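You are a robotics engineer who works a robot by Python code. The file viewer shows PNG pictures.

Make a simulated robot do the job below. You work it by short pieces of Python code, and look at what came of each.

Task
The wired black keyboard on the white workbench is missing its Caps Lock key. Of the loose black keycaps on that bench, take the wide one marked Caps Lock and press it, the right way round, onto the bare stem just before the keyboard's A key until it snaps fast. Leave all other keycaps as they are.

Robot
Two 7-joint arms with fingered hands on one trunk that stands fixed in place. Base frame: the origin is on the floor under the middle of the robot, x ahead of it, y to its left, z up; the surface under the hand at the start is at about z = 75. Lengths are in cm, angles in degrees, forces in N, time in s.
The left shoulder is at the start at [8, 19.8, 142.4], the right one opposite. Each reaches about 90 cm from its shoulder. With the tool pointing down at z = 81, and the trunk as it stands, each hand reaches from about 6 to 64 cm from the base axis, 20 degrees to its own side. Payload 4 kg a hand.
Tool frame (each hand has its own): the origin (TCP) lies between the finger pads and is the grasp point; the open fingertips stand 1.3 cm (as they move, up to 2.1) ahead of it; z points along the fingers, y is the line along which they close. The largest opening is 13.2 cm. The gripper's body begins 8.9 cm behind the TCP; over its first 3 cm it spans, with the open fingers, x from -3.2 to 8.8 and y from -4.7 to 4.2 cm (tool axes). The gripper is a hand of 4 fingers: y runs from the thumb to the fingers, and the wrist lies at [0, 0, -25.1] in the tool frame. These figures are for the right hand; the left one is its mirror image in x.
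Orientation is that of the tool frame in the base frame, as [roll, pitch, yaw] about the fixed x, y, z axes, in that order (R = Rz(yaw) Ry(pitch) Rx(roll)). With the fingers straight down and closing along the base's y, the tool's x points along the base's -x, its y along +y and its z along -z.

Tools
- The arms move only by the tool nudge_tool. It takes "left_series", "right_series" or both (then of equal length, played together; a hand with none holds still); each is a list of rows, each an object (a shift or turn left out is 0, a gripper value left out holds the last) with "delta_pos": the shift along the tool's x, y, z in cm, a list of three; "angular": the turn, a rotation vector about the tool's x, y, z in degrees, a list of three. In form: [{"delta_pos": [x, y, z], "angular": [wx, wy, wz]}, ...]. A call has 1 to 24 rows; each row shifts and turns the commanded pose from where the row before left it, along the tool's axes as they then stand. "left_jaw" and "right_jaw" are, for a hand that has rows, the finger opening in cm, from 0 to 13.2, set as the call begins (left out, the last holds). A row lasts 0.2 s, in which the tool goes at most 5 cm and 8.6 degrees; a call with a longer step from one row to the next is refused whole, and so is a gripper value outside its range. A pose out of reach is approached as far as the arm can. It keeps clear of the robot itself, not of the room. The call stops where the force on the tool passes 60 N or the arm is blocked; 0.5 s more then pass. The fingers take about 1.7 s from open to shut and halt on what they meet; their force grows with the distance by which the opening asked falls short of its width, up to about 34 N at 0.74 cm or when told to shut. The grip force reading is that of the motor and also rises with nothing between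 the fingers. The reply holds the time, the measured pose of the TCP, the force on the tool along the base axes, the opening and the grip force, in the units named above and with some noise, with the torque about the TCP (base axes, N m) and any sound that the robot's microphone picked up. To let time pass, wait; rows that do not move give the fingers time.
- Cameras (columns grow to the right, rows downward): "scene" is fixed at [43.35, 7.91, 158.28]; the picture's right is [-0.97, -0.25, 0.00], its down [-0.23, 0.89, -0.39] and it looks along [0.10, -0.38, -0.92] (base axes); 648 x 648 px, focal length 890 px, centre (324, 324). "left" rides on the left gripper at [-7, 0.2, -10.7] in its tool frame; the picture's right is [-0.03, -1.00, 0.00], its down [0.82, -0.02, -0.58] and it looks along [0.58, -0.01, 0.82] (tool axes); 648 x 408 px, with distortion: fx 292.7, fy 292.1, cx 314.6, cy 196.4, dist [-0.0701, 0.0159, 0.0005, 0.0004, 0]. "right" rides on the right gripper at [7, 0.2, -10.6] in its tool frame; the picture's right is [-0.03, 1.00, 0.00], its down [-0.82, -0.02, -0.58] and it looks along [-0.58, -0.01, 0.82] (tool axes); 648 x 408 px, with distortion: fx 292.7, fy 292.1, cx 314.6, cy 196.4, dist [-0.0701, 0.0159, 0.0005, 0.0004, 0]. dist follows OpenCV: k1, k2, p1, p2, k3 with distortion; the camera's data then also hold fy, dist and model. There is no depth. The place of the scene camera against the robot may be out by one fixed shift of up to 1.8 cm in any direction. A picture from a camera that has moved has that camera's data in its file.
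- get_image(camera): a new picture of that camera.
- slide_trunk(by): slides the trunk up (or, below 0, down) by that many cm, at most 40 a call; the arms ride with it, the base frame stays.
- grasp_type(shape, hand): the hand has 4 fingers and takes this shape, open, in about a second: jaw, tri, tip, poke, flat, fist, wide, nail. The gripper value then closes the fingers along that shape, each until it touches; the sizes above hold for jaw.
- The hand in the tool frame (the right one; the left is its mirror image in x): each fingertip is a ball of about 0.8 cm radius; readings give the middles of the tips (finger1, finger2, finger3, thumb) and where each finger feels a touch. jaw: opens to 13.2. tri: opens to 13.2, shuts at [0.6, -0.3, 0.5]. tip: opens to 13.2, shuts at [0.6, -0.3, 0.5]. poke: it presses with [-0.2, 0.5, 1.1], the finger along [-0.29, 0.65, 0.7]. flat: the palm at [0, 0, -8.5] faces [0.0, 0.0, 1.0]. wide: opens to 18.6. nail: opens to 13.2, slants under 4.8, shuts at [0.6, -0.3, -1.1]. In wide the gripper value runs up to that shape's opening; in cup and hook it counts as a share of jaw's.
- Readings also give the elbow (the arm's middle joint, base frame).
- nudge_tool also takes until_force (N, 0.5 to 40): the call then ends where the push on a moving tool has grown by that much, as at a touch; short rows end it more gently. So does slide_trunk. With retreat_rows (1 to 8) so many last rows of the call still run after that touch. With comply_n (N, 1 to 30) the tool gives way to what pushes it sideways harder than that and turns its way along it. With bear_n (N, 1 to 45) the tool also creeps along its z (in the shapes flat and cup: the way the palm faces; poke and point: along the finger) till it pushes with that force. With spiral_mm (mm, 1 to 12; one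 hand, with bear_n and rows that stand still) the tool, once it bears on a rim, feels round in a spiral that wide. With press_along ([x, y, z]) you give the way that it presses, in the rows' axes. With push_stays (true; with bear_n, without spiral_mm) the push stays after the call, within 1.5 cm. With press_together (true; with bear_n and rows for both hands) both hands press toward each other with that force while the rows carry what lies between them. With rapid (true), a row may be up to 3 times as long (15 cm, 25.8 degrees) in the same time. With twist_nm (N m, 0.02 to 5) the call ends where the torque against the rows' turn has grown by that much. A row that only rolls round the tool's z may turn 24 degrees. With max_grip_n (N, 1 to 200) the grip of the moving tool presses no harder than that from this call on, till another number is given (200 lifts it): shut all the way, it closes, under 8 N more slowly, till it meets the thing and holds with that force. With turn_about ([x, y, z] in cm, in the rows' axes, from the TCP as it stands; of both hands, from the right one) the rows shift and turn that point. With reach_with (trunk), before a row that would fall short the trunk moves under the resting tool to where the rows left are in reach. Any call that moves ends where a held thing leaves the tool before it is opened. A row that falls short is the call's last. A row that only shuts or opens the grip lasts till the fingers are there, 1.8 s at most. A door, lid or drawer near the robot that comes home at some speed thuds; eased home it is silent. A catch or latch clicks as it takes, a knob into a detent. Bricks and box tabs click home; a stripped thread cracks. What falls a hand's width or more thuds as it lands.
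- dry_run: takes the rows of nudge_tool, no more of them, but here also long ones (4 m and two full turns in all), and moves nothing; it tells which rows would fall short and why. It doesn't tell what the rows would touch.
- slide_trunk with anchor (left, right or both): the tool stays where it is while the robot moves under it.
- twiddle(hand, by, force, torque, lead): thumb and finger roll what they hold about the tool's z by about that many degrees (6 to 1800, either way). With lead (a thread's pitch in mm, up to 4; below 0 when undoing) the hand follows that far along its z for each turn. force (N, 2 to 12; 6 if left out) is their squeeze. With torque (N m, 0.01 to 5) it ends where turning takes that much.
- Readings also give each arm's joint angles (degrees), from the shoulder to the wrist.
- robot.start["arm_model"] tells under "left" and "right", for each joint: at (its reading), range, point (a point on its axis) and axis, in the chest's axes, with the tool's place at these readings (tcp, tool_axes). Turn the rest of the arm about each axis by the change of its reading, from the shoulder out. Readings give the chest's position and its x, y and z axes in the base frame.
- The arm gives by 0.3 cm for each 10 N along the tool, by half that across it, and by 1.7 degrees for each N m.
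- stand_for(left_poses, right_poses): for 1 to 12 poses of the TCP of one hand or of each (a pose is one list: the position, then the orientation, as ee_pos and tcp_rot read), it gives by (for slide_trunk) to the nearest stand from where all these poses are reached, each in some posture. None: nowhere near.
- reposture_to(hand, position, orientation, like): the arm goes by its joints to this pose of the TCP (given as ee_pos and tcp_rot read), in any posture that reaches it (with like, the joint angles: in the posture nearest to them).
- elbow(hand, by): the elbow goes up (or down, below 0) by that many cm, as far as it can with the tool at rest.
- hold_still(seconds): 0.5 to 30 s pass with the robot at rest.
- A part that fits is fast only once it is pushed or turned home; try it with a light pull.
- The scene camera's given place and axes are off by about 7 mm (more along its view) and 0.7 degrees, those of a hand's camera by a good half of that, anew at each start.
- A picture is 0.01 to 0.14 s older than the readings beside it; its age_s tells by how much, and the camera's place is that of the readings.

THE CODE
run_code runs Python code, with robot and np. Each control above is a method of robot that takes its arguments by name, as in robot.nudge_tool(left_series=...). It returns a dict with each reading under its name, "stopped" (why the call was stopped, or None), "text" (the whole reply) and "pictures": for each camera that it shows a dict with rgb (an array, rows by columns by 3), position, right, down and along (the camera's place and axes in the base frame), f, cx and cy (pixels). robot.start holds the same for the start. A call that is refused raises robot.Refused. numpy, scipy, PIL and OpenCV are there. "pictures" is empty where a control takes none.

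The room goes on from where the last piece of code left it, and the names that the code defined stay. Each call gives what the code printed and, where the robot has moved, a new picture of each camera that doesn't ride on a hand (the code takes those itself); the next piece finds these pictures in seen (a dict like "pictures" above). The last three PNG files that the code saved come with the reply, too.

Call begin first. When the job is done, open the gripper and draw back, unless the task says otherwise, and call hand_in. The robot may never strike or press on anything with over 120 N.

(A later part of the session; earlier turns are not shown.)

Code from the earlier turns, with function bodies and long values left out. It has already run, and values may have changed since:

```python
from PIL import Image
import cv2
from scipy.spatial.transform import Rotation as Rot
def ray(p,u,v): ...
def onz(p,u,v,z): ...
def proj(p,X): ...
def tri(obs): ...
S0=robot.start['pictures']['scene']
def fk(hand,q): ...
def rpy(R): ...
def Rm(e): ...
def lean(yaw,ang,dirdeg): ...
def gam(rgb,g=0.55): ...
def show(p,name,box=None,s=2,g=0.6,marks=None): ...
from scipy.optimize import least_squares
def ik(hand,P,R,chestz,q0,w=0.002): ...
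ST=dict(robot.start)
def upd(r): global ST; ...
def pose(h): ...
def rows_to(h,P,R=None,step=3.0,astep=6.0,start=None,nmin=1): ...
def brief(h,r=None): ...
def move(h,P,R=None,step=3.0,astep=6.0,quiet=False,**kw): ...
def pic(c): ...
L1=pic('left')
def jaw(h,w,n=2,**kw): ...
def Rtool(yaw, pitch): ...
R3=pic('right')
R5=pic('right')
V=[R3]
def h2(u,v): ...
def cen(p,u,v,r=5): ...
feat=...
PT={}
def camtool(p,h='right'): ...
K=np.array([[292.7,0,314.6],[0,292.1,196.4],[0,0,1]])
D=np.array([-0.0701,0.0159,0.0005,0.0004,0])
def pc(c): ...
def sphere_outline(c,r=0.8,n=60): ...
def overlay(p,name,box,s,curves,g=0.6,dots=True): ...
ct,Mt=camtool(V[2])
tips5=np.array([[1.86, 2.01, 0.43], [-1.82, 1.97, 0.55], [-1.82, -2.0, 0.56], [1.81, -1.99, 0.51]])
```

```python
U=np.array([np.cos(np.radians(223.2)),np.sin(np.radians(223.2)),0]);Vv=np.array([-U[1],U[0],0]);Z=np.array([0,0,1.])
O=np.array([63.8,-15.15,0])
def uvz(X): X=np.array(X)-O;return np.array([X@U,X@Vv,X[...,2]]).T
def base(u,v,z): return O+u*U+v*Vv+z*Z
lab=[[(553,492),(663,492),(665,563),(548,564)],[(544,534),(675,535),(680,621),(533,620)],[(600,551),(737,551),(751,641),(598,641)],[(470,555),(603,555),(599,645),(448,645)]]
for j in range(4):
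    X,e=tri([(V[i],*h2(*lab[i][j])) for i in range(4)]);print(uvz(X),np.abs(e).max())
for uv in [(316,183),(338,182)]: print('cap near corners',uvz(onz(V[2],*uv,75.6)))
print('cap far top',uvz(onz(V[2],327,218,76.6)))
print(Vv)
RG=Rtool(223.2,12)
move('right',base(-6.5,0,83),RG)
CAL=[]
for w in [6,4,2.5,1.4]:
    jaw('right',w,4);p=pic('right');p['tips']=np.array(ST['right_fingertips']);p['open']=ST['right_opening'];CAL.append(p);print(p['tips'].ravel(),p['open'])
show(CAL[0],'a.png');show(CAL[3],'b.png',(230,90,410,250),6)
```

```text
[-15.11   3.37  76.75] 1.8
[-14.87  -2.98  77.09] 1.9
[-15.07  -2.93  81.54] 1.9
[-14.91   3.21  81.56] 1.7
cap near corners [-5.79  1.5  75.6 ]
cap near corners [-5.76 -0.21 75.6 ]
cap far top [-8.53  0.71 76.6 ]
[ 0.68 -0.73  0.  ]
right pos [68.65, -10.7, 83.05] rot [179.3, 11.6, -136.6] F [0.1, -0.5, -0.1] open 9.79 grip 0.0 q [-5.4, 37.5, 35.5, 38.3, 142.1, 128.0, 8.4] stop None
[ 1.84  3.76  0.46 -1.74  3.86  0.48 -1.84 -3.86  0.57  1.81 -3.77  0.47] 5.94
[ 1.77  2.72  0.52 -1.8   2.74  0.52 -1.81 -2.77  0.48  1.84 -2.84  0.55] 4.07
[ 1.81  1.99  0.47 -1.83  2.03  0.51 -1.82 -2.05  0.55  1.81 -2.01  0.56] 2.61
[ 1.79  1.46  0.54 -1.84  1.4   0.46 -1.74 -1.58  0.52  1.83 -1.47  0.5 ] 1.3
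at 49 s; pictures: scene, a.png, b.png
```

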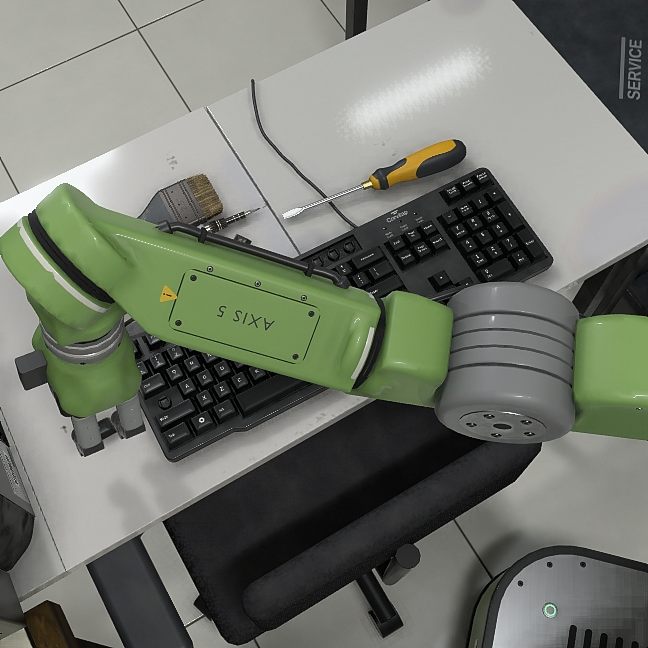

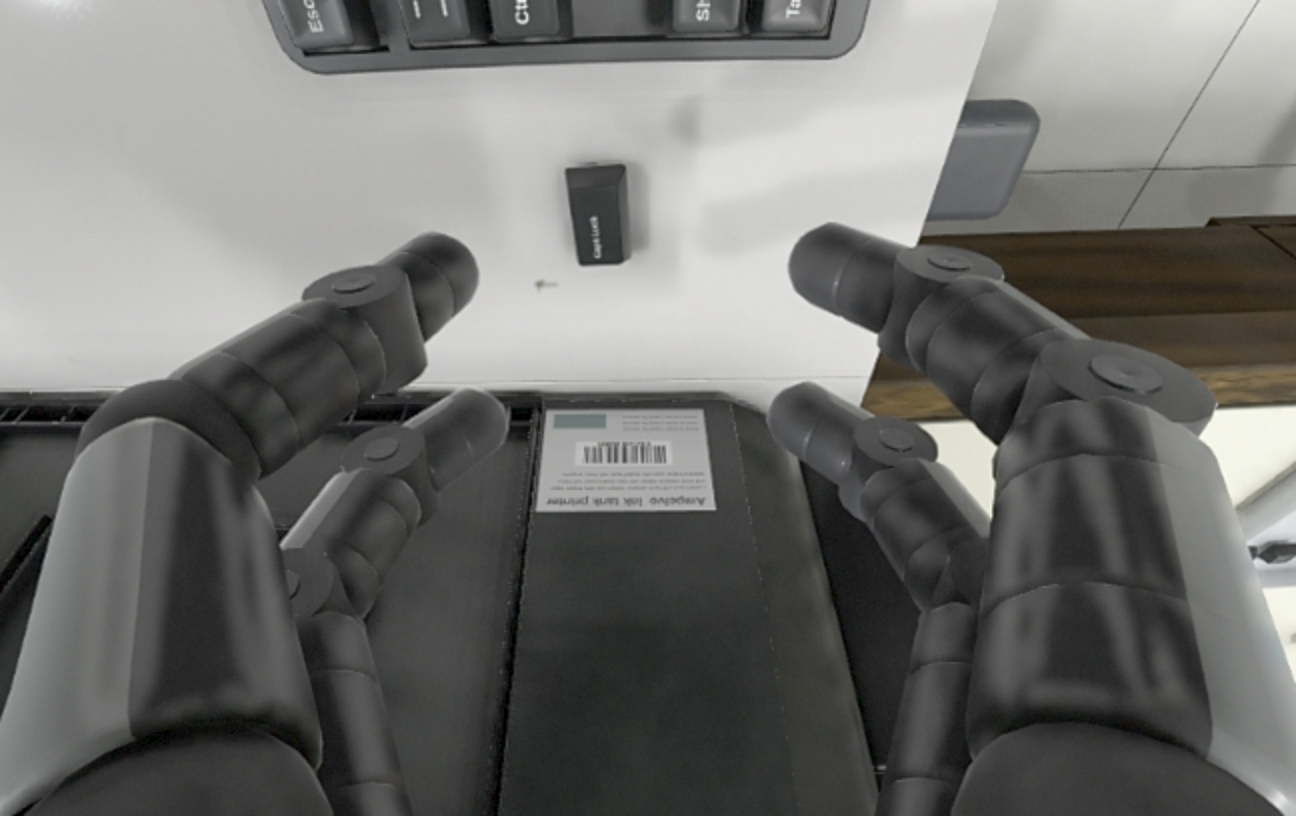

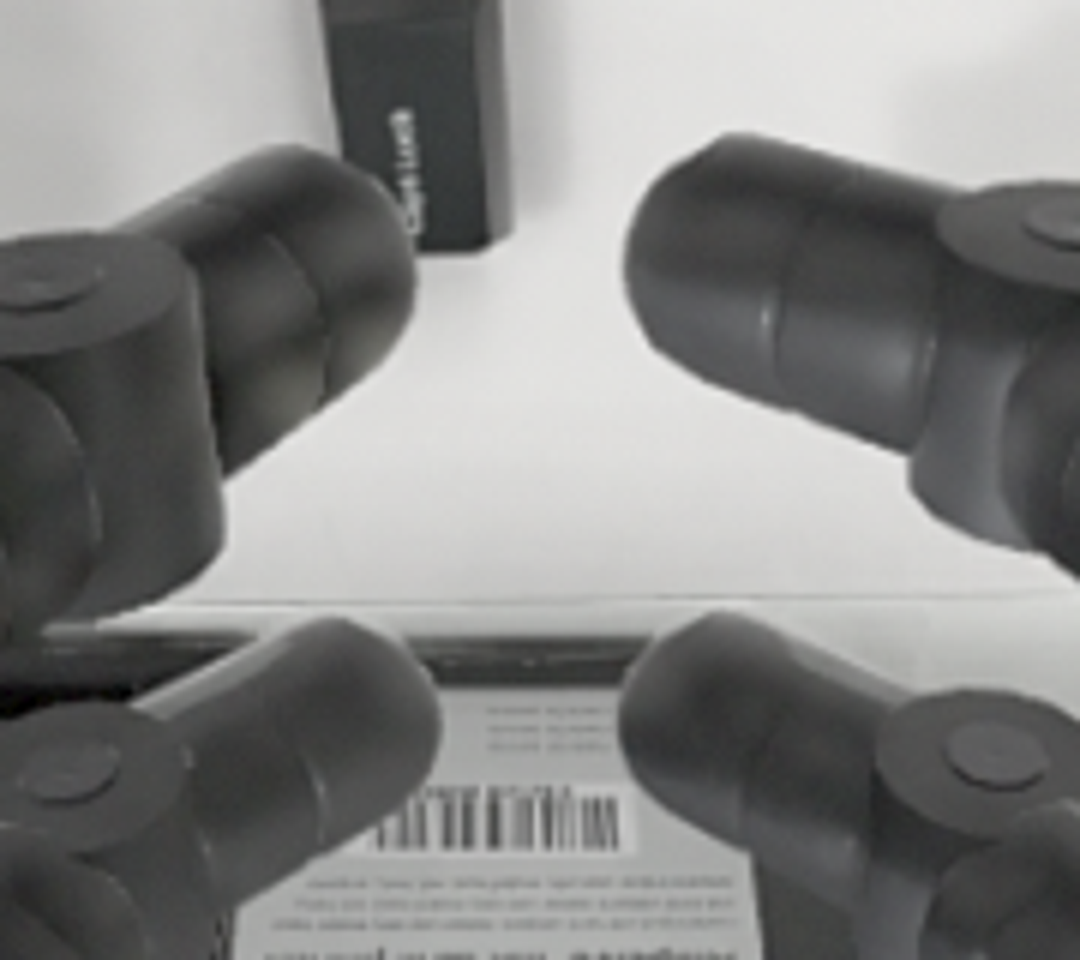

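```python
from scipy.ndimage import map_coordinates,gaussian_filter
def gray(p): return p['rgb'].astype(float).mean(2)
def edge_along(g,pt,n,L=4,sign=0):
    s=np.arange(-L,L+.01,.1);t=np.array([-n[1],n[0]])
    prof=np.mean([map_coordinates(g,[pt[1]+s*n[1]+k*t[1],pt[0]+s*n[0]+k*t[0]],order=3) for k in (-1,0,1)],0)
    d=np.gradient(gaussian_filter(prof,4))*10
    dd=np.abs(d) if sign==0 else d*sign
    i=np.argmax(dd);return pt+s[i]*n,dd[i]
M0=np.array([[-0.0246,0.9997,0.0],[-0.8158,-0.0222,-0.5779],[-0.5778,-0.0157,0.8161]])
u_,s_,vt=np.linalg.svd(np.mean([camtool(p)[1] for p in V+CAL],0));M0=u_@vt
print(M0.round(4))
V[3]['tips']=np.array([[1.83, 5.8, 0.47], [-1.86, 5.75, 0.47], [-1.8, -5.82, 0.52], [1.92, -5.85, 0.54]]);V[2]['tips']=V[3]['tips']
V[0]['tips']=np.array([[1.84, 7.41, 0.48], [-1.79, 7.4, 0.49], [-1.82, -7.4, 0.45], [1.77, -7.47, 0.48]]);R5['tips']=tips5
sets=[V[0],V[2]]+CAL
def ideal(t):
    y=np.abs(t[:,1]).mean();return np.array([[1.8,y,.5],[-1.8,y,.5],[-1.8,-y,.5],[1.8,-y,.5]])
x=np.array([6.6,-0.15,-10.1,0,0,0,0.76])
def camx(x): return x[:3],Rot.from_rotvec(x[3:6]).as_matrix()@M0
for it in range(4):
    c,M=camx(x);obs=[]
    for p in sets:
        g=gray(p)
        for t in ideal(p['tips']):
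            ol=sphere_outline(M@(t-c),x[6],48);cc=ol.mean(0)
            for q in ol:
                n=(q-cc)/np.linalg.norm(q-cc)
                inner=np.array([-np.sign(t[1]),0])
                if n@inner>0.55:
                    e,s=edge_along(g,q,n,5 if it<2 else 2.5,1)
                    if s>18: obs.append((t,e))
    T=np.array([o[0] for o in obs]);E=np.array([o[1] for o in obs])
    xy=cv2.undistortPoints(E[:,None,:],K,D)[:,0];d=np.c_[xy,np.ones(len(xy))];d/=np.linalg.norm(d,axis=1)[:,None]
    def f(x):
        c,M=camx(x);C=(T-c)@M.T
        return np.r_[(np.linalg.norm(np.cross(C,d),axis=1)-x[6])/0.03,x[3:6]/0.005*3]
    s=least_squares(f,x,loss='soft_l1');x=s.x;print(len(obs),x[:3],np.degrees(x[3:6]),x[6],np.std(s.fun[:-3])*0.03)
CT,MT=camx(x);RB=x[6]
overlay(CAL[3],'a.png',(230,90,410,250),6,[sphere_outline(MT@(t-CT),RB) for t in ideal(CAL[3]['tips'])])
overlay(V[2],'b.png',(130,90,510,250),3.4,[sphere_outline(MT@(t-CT),RB) for t in ideal(V[2]['tips'])])
```

```text
[[-0.03  1.    0.  ]
 [-0.82 -0.02 -0.58]
 [-0.58 -0.02  0.82]]
198 [  6.36   0.05 -10.01] [-0.13  0.09 -0.  ] 0.7799223167469581 0.04372989050771545
303 [ 6.24  0.14 -9.99] [-0.38  0.36  0.04] 0.7963956118806066 0.041339908526953226
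296 [  6.23   0.14 -10.01] [-0.5   0.38  0.05] 0.7931160137178271 0.029108286012924603
296 [  6.23   0.15 -10.01] [-0.5   0.38  0.06] 0.7934879555446788 0.029127257404023596
at 49 s; pictures: a.png, b.png
```

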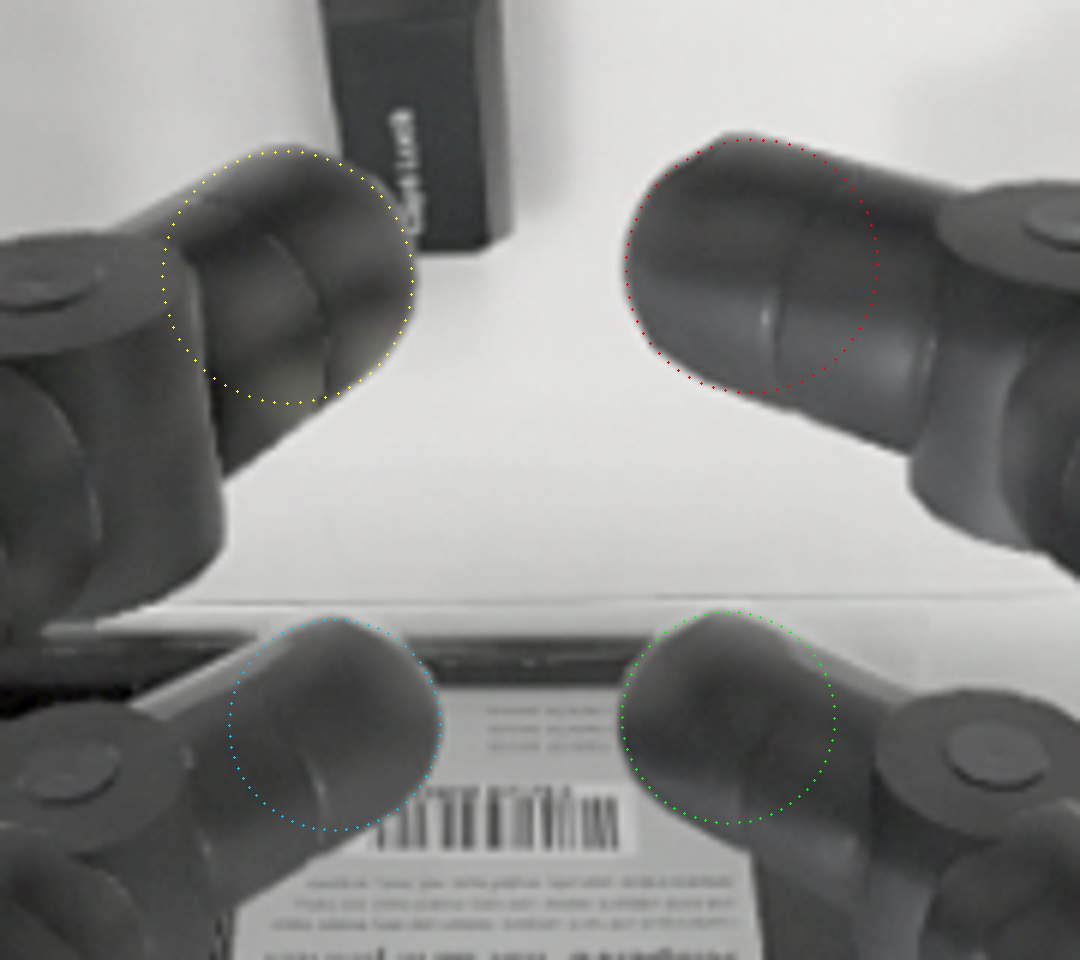

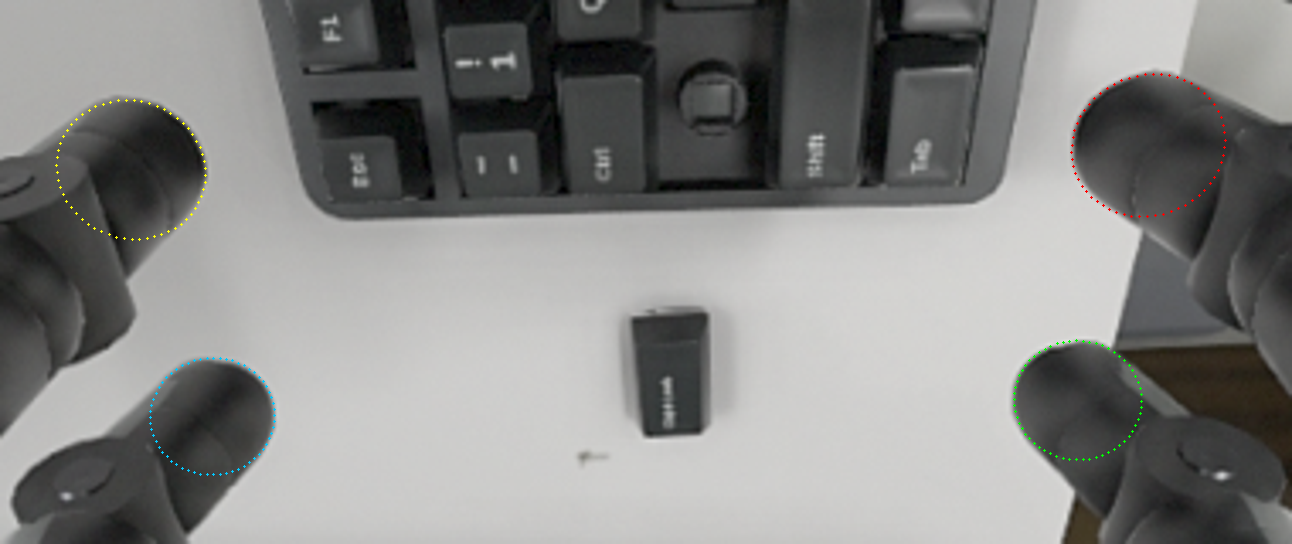

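```python
def fix(p,src='tcp'):
    q=dict(p)
    if src=='tcp': P,R=p['tcp']['right']
    else:
        Mw=np.array([p['right'],p['down'],p['along']]);R=Mw.T@M0;P=np.array(p['position'])-R@np.array([6.9,0.23,-10.64])
    q['position']=P+R@CT;Mw=MT@R.T;q['right'],q['down'],q['along']=Mw
    return q
def Rk(yaw=0,pitch=12,roll=0): return Rtool(223.2+yaw,pitch)@Rot.from_euler('x',roll,degrees=True).as_matrix()
jaw('right',8,4)
W=[]
for P,R in [(base(-3,0,82),Rk()),(base(0,0,81.5),Rk()),(base(-1,0,81.5),Rk(0,0)),(base(-2,1,83),Rk(0,10,22)),(base(-2,-1,83),Rk(0,10,-22))]:
    print(robot.dry_run(right_series=rows_to('right',P,R))['text'])
    move('right',P,R,step=2,astep=4);upd(robot.hold_still(seconds=0.5));W.append(pic('right'))
show(W[1],'a.png');show(W[3],'b.png');show(W[4],'c.png')
```

```text
every row is in reach
right fingertips at the last pose, as now bent (base frame): [[61.6, -11.0, 81.0], [64.1, -8.5, 81.7], [70.7, -15.4, 81.7], [68.1, -17.9, 81.0]]
right pos [65.91, -13.13, 81.94] rot [-179.9, 12.4, -136.5] F [0.5, 0.7, -0.2] open 7.89 grip 0.1 q [-3.3, 26.6, 42.8, 44.7, 139.9, 131.8, 4.2] stop None
every row is in reach
right fingertips at the last pose, as now bent (base frame): [[59.5, -13.0, 80.6], [62.0, -10.6, 81.3], [68.5, -17.5, 81.3], [65.9, -19.9, 80.6]]
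right pos [64.02, -15.29, 81.46] rot [-179.7, 12.1, -137.0] F [-0.1, -0.3, 0.0] open 7.89 grip 0.1 q [-1.2, 20.5, 47.4, 47.9, 137.8, 134.8, 0.9] stop None
every row is in reach
right fingertips at the last pose, as now bent (base frame): [[59.8, -12.3, 81.0], [62.4, -9.8, 81.0], [69.0, -16.8, 80.9], [66.3, -19.2, 81.0]]
right pos [64.58, -14.52, 81.38] rot [-179.9, -0.1, -136.9] F [-0.6, -0.4, -0.6] open 7.89 grip 0.0 q [-5.4, 33.4, 42.8, 32.4, 126.5, 139.1, -1.2] stop None
every row is in reach
right fingertips at the last pose, as now bent (base frame): [[61.9, -12.4, 80.5], [64.4, -10.0, 81.2], [70.1, -16.8, 84.6], [67.5, -19.2, 84.0]]
right pos [65.82, -14.66, 83.11] rot [-158.2, 10.0, -136.7] F [0.1, -0.3, 1.2] open 7.9 grip 0.1 q [-10.8, 14.7, 48.3, 56.8, 123.8, 123.4, 12.0] stop None
every row is in reach
right fingertips at the last pose, as now bent (base frame): [[59.9, -10.9, 84.0], [62.5, -8.5, 84.6], [69.0, -14.5, 81.0], [66.4, -16.9, 80.5]]
right pos [64.67, -12.86, 82.94] rot [158.1, 10.0, -136.9] F [-0.9, 0.5, -0.2] open 7.9 grip 0.1 q [2.6, 46.3, 30.7, 25.4, 147.8, 142.5, -6.6] stop None
at 60 s; pictures: scene, a.png, b.png, c.png
```

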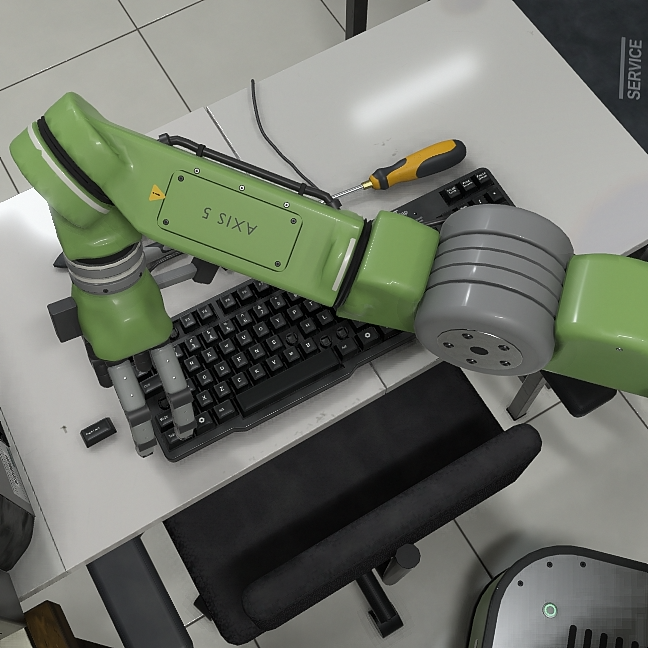

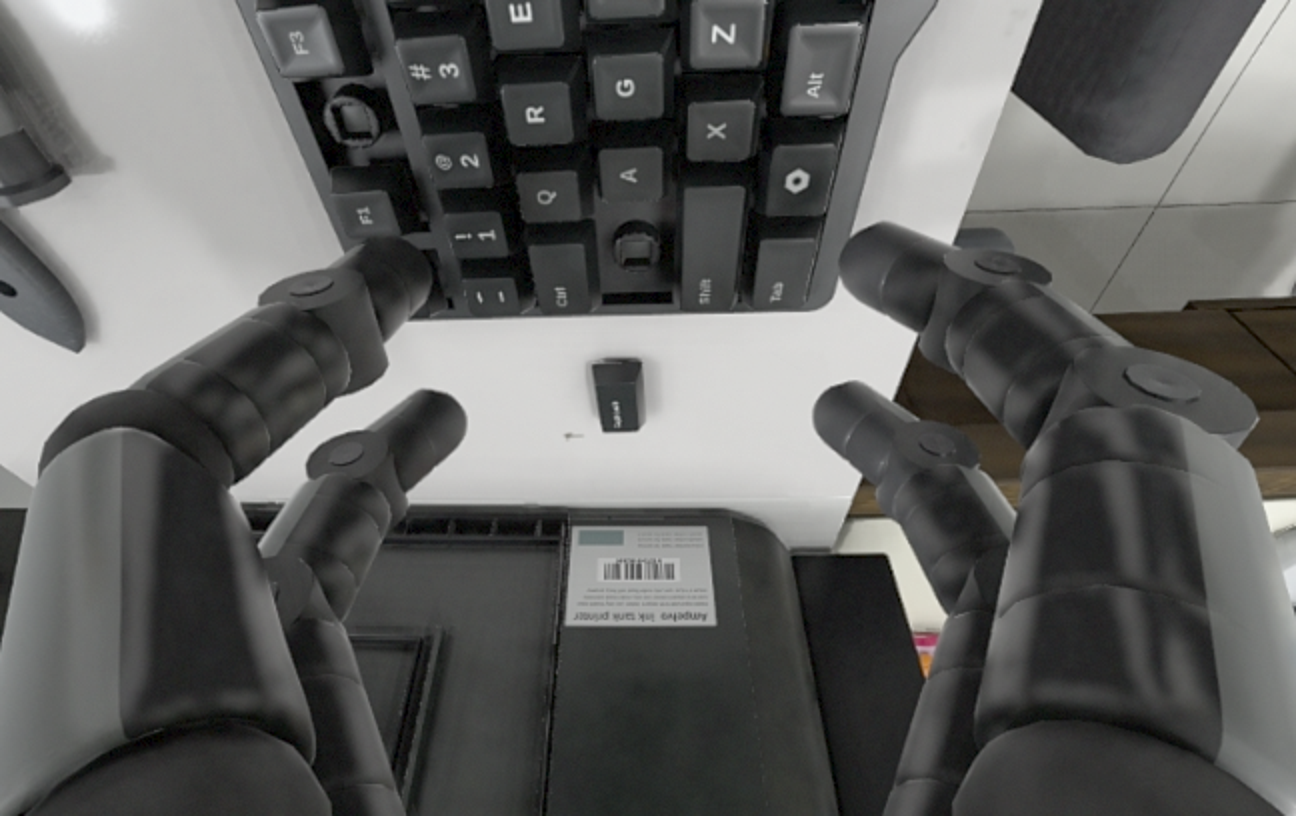

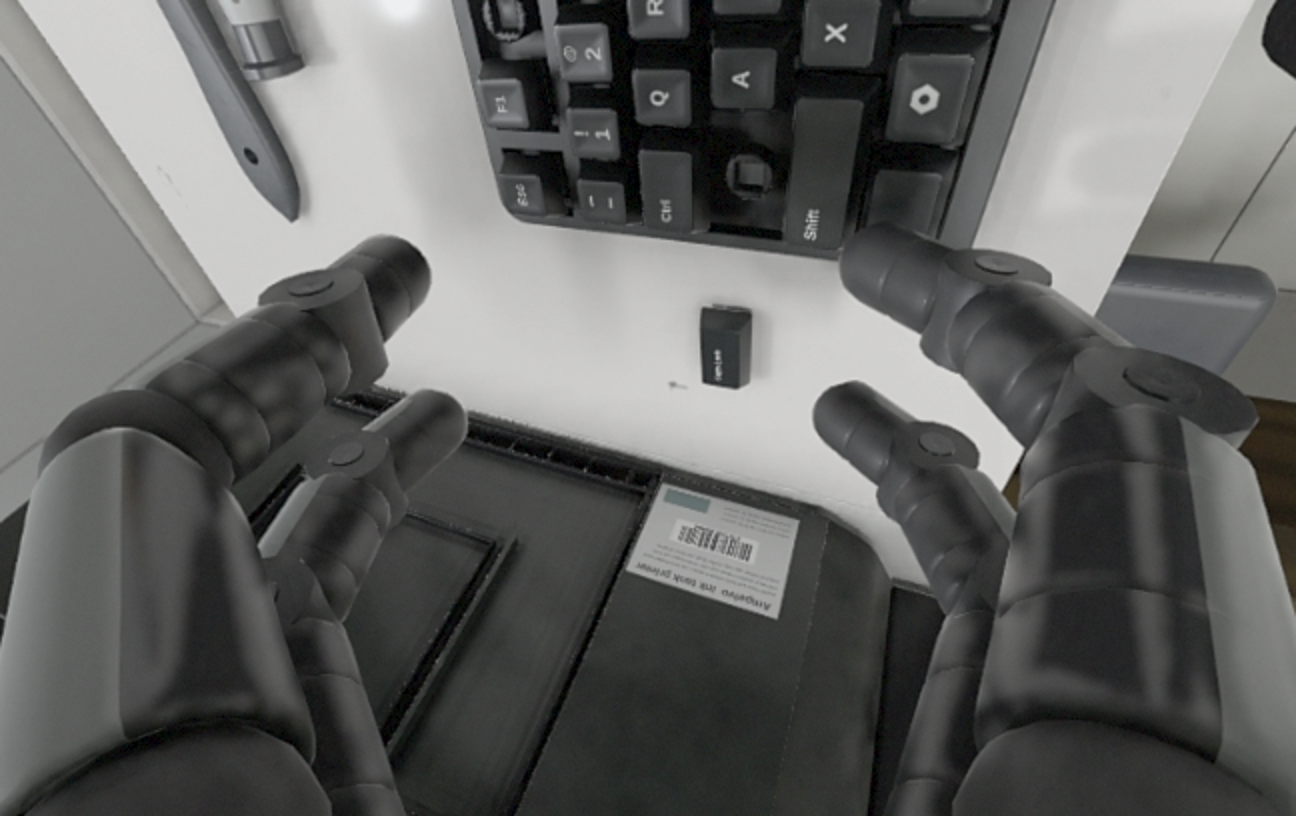

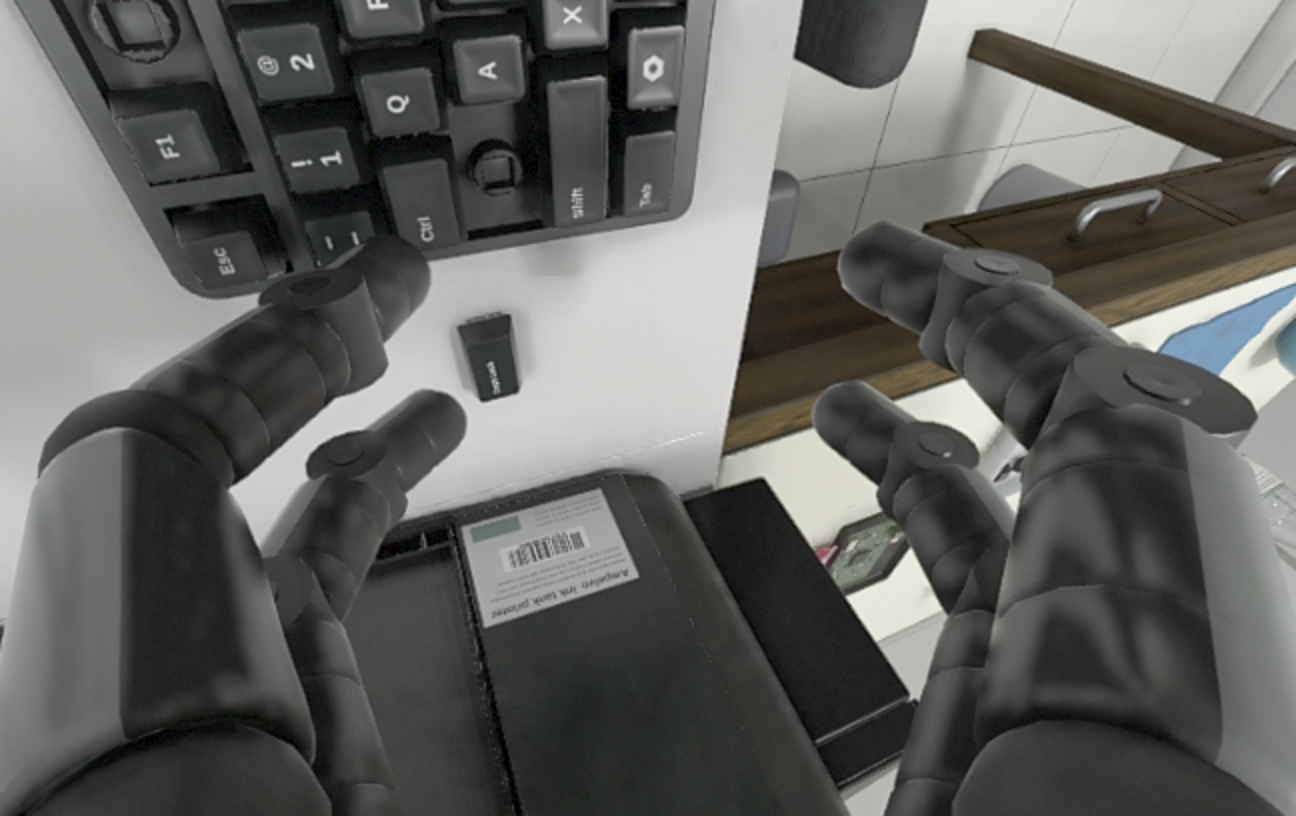

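```python
def rect(p,X,hu,hv,res=0.025,e1=None,e2=None):
    e1=U if e1 is None else e1;e2=Vv if e2 is None else e2
    a=np.arange(-round(hu/res),round(hu/res)+1)*res;b=np.arange(-round(hv/res),round(hv/res)+1)*res
    A,B=np.meshgrid(a,-b);G=X+A[...,None]*e1+B[...,None]*e2
    uv=proj(p,G.reshape(-1,3)).reshape(A.shape+(2,)).astype(np.float32)
    ok=(uv[...,0].min()>0)and(uv[...,0].max()<p['rgb'].shape[1]-1)and(uv[...,1].min()>0)and(uv[...,1].max()<p['rgb'].shape[0]-1)
    return cv2.remap(gray(p).astype(np.float32),uv[...,0],uv[...,1],cv2.INTER_CUBIC),ok
def match(p,X,T,hu,hv,sr=0.4,res=0.025):
    I,ok=rect(p,X,hu+sr,hv+sr,res)
    I=cv2.GaussianBlur(I,(0,0),1.2)
    c=cv2.matchTemplate(I,T,cv2.TM_CCOEFF_NORMED);j,i=np.unravel_index(np.argmax(c),c.shape)
    if i in(0,c.shape[1]-1) or j in(0,c.shape[0]-1): return None,0
    di=.5*(c[j,i-1]-c[j,i+1])/(c[j,i-1]-2*c[j,i]+c[j,i+1]);dj=.5*(c[j-1,i]-c[j+1,i])/(c[j-1,i]-2*c[j,i]+c[j+1,i])
    Y=X+(i+di-(c.shape[1]-1)/2)*res*U-(j+dj-(c.shape[0]-1)/2)*res*Vv
    if not rect(p,Y,hu,hv,0.1)[1]: return None,0
    return proj(p,Y)[0],c[j,i]
views=[fix(p,'cam') for p in V+W+[CAL[0]]]
seeds={'A':(628,175),'Q':(546,196),'X':(716,131),'G':(625,87),'R':(535,114),'Z':(723,34),'win':(797,180),'shift':(705,291),'ctrl':(561,296),'tab':(776,291),'2':(458,161),'1':(476,236),'3':(434,71),'F1':(364,215),'alt':(815,85),'F3':(297,43)}
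size={k:(0.36,0.36) for k in seeds};size.update({'shift':(.5,.3),'ctrl':(.45,.3),'tab':(.45,.3),'2':(.35,.5),'1':(.35,.5),'3':(.35,.5),'alt':(.45,.3),'win':(.42,.42),'caps':(.75,.28),'mark':(.4,.55)})
ref=views[5]
PT={k:onz(ref,*h2(*uv),77.5) for k,uv in seeds.items()};TP={}
for k in seeds: TP[k]=cv2.GaussianBlur(rect(ref,PT[k],*size[k])[0],(0,0),1.2)
PT['caps']=onz(views[9],*h2(595,237),76.0);PT['mark']=onz(views[9],*h2(545,285),75.0)
for k in ['caps','mark']: TP[k]=cv2.GaussianBlur(rect(views[9],PT[k],*size[k])[0],(0,0),1.2)
def perturb(p,d):
    q=dict(p);R=Rot.from_rotvec(d[3:]).as_matrix();c=p['tcp']['right'][0]
    q['position']=c+R@(p['position']-c)+d[:3]
    for k in['right','down','along']: q[k]=R@p[k]
    return q
names=list(PT);Dv=np.zeros((len(views),6))
for it in range(3):
    obs=[]
    for i,p in enumerate(views):
        q=perturb(p,Dv[i])
        for j,k in enumerate(names):
            uv,c=match(q,PT[k],TP[k],*size[k],sr=0.5 if it==0 else 0.2)
            if c>0.8: obs.append((i,j,uv))
    oi=np.array([o[0] for o in obs]);oj=np.array([o[1] for o in obs]);ouv=np.array([o[2] for o in obs])
    def f(x):
        d=x[:Dv.size].reshape(-1,6);X=x[Dv.size:].reshape(-1,3);r=np.zeros_like(ouv)
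        for i,p in enumerate(views):
            m=oi==i
            if m.any(): r[m]=proj(perturb(p,d[i]),X[oj[m]])-ouv[m]
        return np.r_[r.ravel()/0.25,(d[:,:3]/0.08).ravel(),(d[:,3:]/0.003).ravel()]
    s=least_squares(f,np.r_[Dv.ravel(),np.array([PT[k] for k in names]).ravel()],loss='soft_l1',max_nfev=15)
    Dv=s.x[:Dv.size].reshape(-1,6);PT=dict(zip(names,s.x[Dv.size:].reshape(-1,3)))
    print(len(obs),np.bincount(oi),np.std(s.fun[:ouv.size])*.25)
print(np.c_[Dv[:,:3],np.degrees(Dv[:,3:])])
for j,k in enumerate(names): print(k,uvz(PT[k]),(oj==j).sum())
VB=[perturb(p,d) for p,d in zip(views,Dv)]
for p,q in zip(V+W+[CAL[0]],VB): print(q['position']-fix(p)['position'])
```

```text
137 [18 18 18 14 10 18 18 11 10  2] 0.27546174081560093
137 [18 18 18 14 10 18 18 11 10  2] 0.05343425950869267
137 [18 18 18 14 10 18 18 11 10  2] 0.05160438362273302
[[ 0.03  0.04  0.11  0.05 -0.12  0.02]
 [-0.02  0.01 -0.05  0.06  0.04 -0.05]
 [ 0.03 -0.08 -0.06  0.   -0.    0.01]
 [ 0.01  0.06 -0.01  0.    0.03  0.06]
 [ 0.01 -0.07  0.01  0.01  0.01 -0.02]
 [-0.1  -0.    0.07 -0.04 -0.02  0.02]
 [-0.01  0.15  0.06  0.   -0.01 -0.  ]
 [-0.01  0.03 -0.06 -0.   -0.02  0.32]
 [ 0.07 -0.03  0.02 -0.   -0.03 -0.21]
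 [-0.05 -0.08 -0.05 -0.03  0.04 -0.01]]
A [ 2.06  0.29 77.53] 9
Q [ 1.61  2.2  77.53] 9
X [ 2.99 -1.61 77.53] 7
G [ 3.95  0.28 77.53] 6
R [ 3.49  2.17 77.54] 6
Z [ 4.88 -1.62 77.55] 6
win [ 1.83 -3.52 77.52] 9
shift [-1.25 -1.61 77.5 ] 9
ctrl [-1.3   2.19 77.48] 9
tab [-1.31 -3.49 77.48] 8
2 [ 2.54  4.03 77.54] 7
1 [ 0.63  4.05 77.52] 9
3 [ 4.44  4.07 77.57] 5
F1 [ 1.33  6.62 77.53] 8
alt [ 3.9  -3.55 77.53] 6
F3 [ 5.14  6.61 77.62] 5
caps [-7.83  1.1  75.98] 10
mark [-10.3    3.03  74.95] 9
[0.04 0.05 0.09]
[ 0.01  0.01 -0.01]
[-0.07  0.13  0.  ]
[ 0.02 -0.09 -0.02]
[-0.13  0.01 -0.1 ]
[-0.09 -0.04  0.01]
[-0.14 -0.05 -0.05]
[-0.05  0.01  0.01]
[-0.1  -0.02 -0.11]
[ 0.07 -0.06 -0.09]
at 60 s; pictures: none, as the robot has not moved
```

```python
def rectshow(p,c,hu,hv,res=0.0125,g=0.6,grid=0.5,gain=1.0):
    I,_=rect(p,base(*c),hu,hv,res);I=(255*np.clip(I*gain/255,0,1)**g).astype(np.uint8);a=np.dstack([I]*3).copy()
    H,Wd=I.shape
    for gu in np.arange(np.ceil((c[0]-hu)/grid),np.floor((c[0]+hu)/grid)+1)*grid:
        for gv in np.arange(np.ceil((c[1]-hv)/grid),np.floor((c[1]+hv)/grid)+1)*grid:
            pt=(int(round((gu-c[0])/res+(Wd-1)/2)),int(round(-(gv-c[1])/res+(H-1)/2)))
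            cv2.circle(a,pt,2 if (gu%1==0 and gv%1==0) else 1,(255,255,0) if (gu==0 and gv==0) else (255,0,0),-1)
    return a
def grid(ims,n,name):
    Image.fromarray(np.vstack([np.hstack(ims[i:i+n]) for i in range(0,len(ims),n)])).save(name)
grid([rectshow(VB[i],(0,0,77.55),3.5,3,gain=1.6) for i in (4,6,7,8)],2,'a.png')
grid([rectshow(VB[i],(-0.5,0,76.5),1.5,1.5,res=0.0075,gain=2.5) for i in (2,4,5,6,7,8)],3,'b.png')
grid([rectshow(VB[i],(-7.5,1,74.95),3,2,res=0.01) for i in (4,6,7,8,9,3)],2,'c.png')
```

```text
at 60 s; pictures: a.png, b.png, c.png
```

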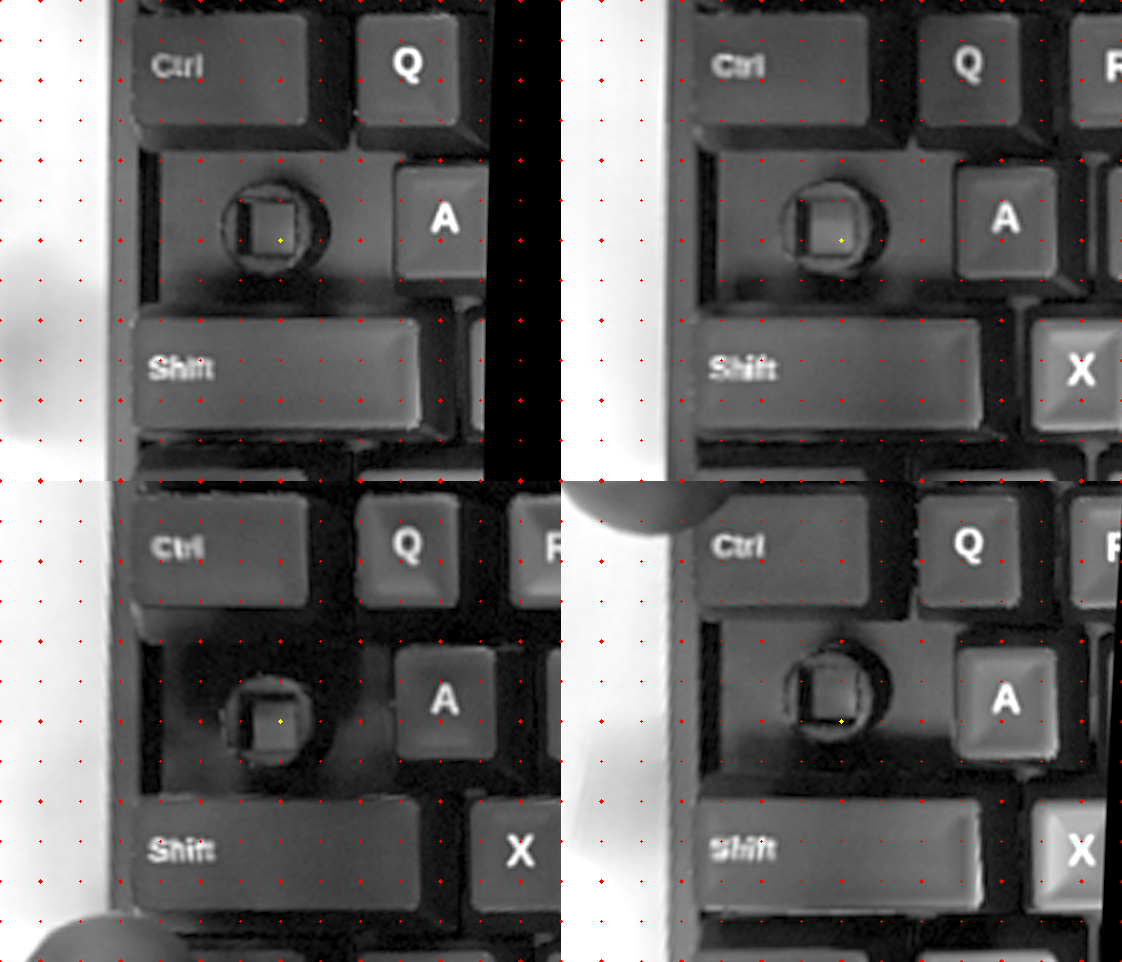

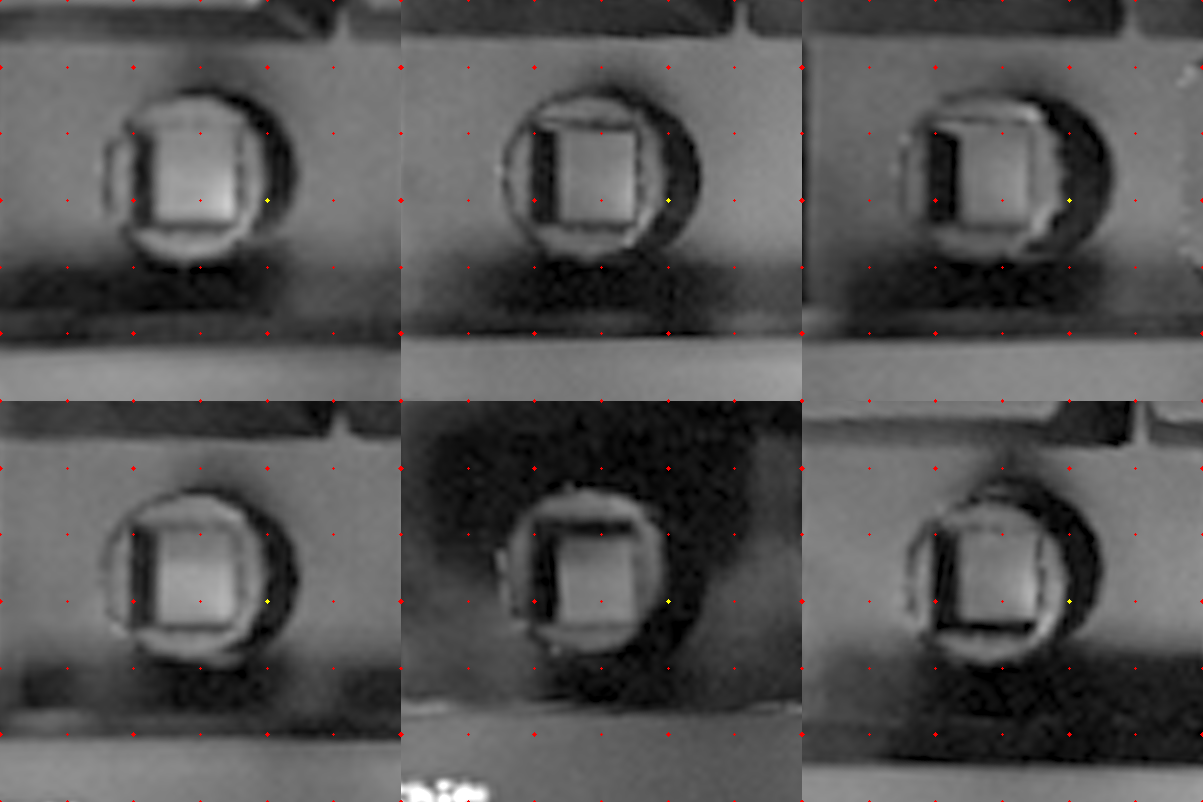

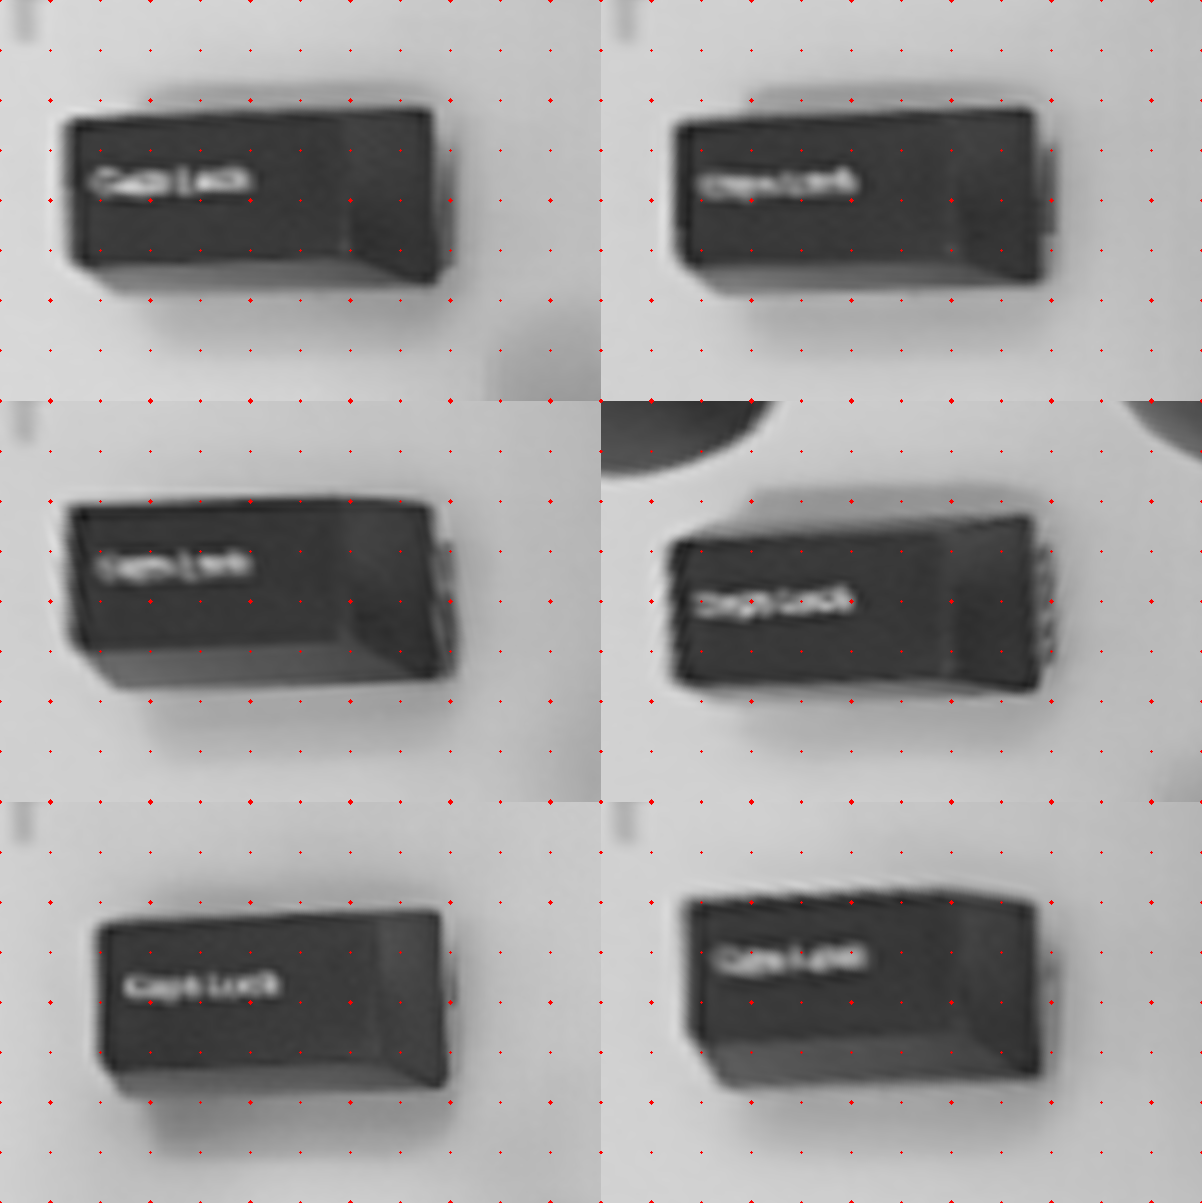

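```python
from scipy.spatial import ConvexHull
def capverts(sh):
    Lb,Wb,Lt,Wt,H,ov=sh
    b=[[sx*Lb/2,sy*Wb/2,-H] for sx,sy in [(1,1),(-1,1),(-1,-1),(1,-1)]]
    t=[[sx*Lt/2,sy*Wt/2+ov,0] for sx,sy in [(1,1),(-1,1),(-1,-1),(1,-1)]]
    return np.array(b+t)
BK=np.array([U,Vv,Z]).T
def capworld(ps,sh,pts=None):
    v=capverts(sh) if pts is None else np.atleast_2d(pts)
    return (v@Rm(ps[3:6]).T+ps[:3])@BK.T+O
def hull2(p,X):
    q=proj(p,X);return q[ConvexHull(q).vertices]
def sdist(h,E):
    a=h;b=np.roll(h,-1,0);t=b-a;n=np.c_[t[:,1],-t[:,0]];n/=np.linalg.norm(n,axis=1)[:,None]
    return ((E[:,None,:]-a[None])*n[None]).sum(2).max(1)
ps=np.array([-7.3,0.95,76.0,0,0,2.]);sh=np.array([3.2,1.75,2.65,1.4,0.8,0.04])
for it in range(3):
    Es=[]
    for p in VB:
        h=hull2(p,capworld(ps,sh));g=gray(p);E=[]
        for a,b in zip(h,np.roll(h,-1,0)):
            L=np.linalg.norm(b-a);t=(b-a)/L;n=np.array([t[1],-t[0]])
            for s_ in np.arange(2,L-2,1.5):
                e,st=edge_along(g,a+t*s_,n,3 if it==0 else 1.5,1)
                if st>15:E.append(e)
        Es.append(np.array(E))
    def f(x):
        ps_=np.r_[x[:3],0,0,x[3]];return np.r_[np.concatenate([sdist(hull2(p,capworld(ps_,x[4:])),E) for p,E in zip(VB,Es)])/0.2,(x[4]-x[6]-(x[5]-x[7])-0.15)/0.05]
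    s=least_squares(f,np.r_[ps[:3],ps[5],sh],loss='soft_l1');ps=np.r_[s.x[:3],0,0,s.x[3]];sh=s.x[4:];print(ps,sh,np.std(s.fun)*.2)
def capcurves(p,ps,sh):
    q=proj(p,capworld(ps,sh));return [q[:4],q[4:]]
ims=[]
for i in (4,7,8,9):
    c=proj(VB[i],capworld(ps,sh)).mean(0).astype(int)
    overlay(VB[i],'t.png',(c[0]-30,c[1]-35,c[0]+30,c[1]+35),8,capcurves(VB[i],ps,sh),dots=False);ims.append(np.array(Image.open('t.png')))
grid(ims,2,'a.png')
# same model put in the slot
ims=[]
for i in (4,6,7,8):
    pk=np.array([-0.57,0.18,77.56,0,0,0]);c=proj(VB[i],capworld(pk,sh)).mean(0).astype(int)
    shA=sh-[1.425,0,1.425,0,0,0]
    overlay(VB[i],'t.png',(c[0]-60,c[1]-70,c[0]+60,c[1]+50),5,capcurves(VB[i],pk,sh)+capcurves(VB[i],pk+[2.61-0.47,1.9,0,0,0,0],shA)+capcurves(VB[i],pk+[-0.2375,1.9,0,0,0,0],sh-[.475,0,.475,0,0,0]),dots=False,g=0.45);ims.append(np.array(Image.open('t.png')))
grid(ims,2,'b.png')
import os;os.remove('t.png')
```

```text
[-7.43  0.96 75.95  0.    0.    2.06] [3.31 1.74 2.86 1.4  0.75 0.09] 0.49902260365824475
[-7.42  0.95 75.92  0.    0.    1.98] [3.35 1.74 2.93 1.33 0.7  0.14] 0.2725053028299407
[-7.42  0.95 75.92  0.    0.    1.95] [3.36 1.74 2.95 1.34 0.69 0.13] 0.24975386154952256
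at 60 s; pictures: a.png, b.png
```

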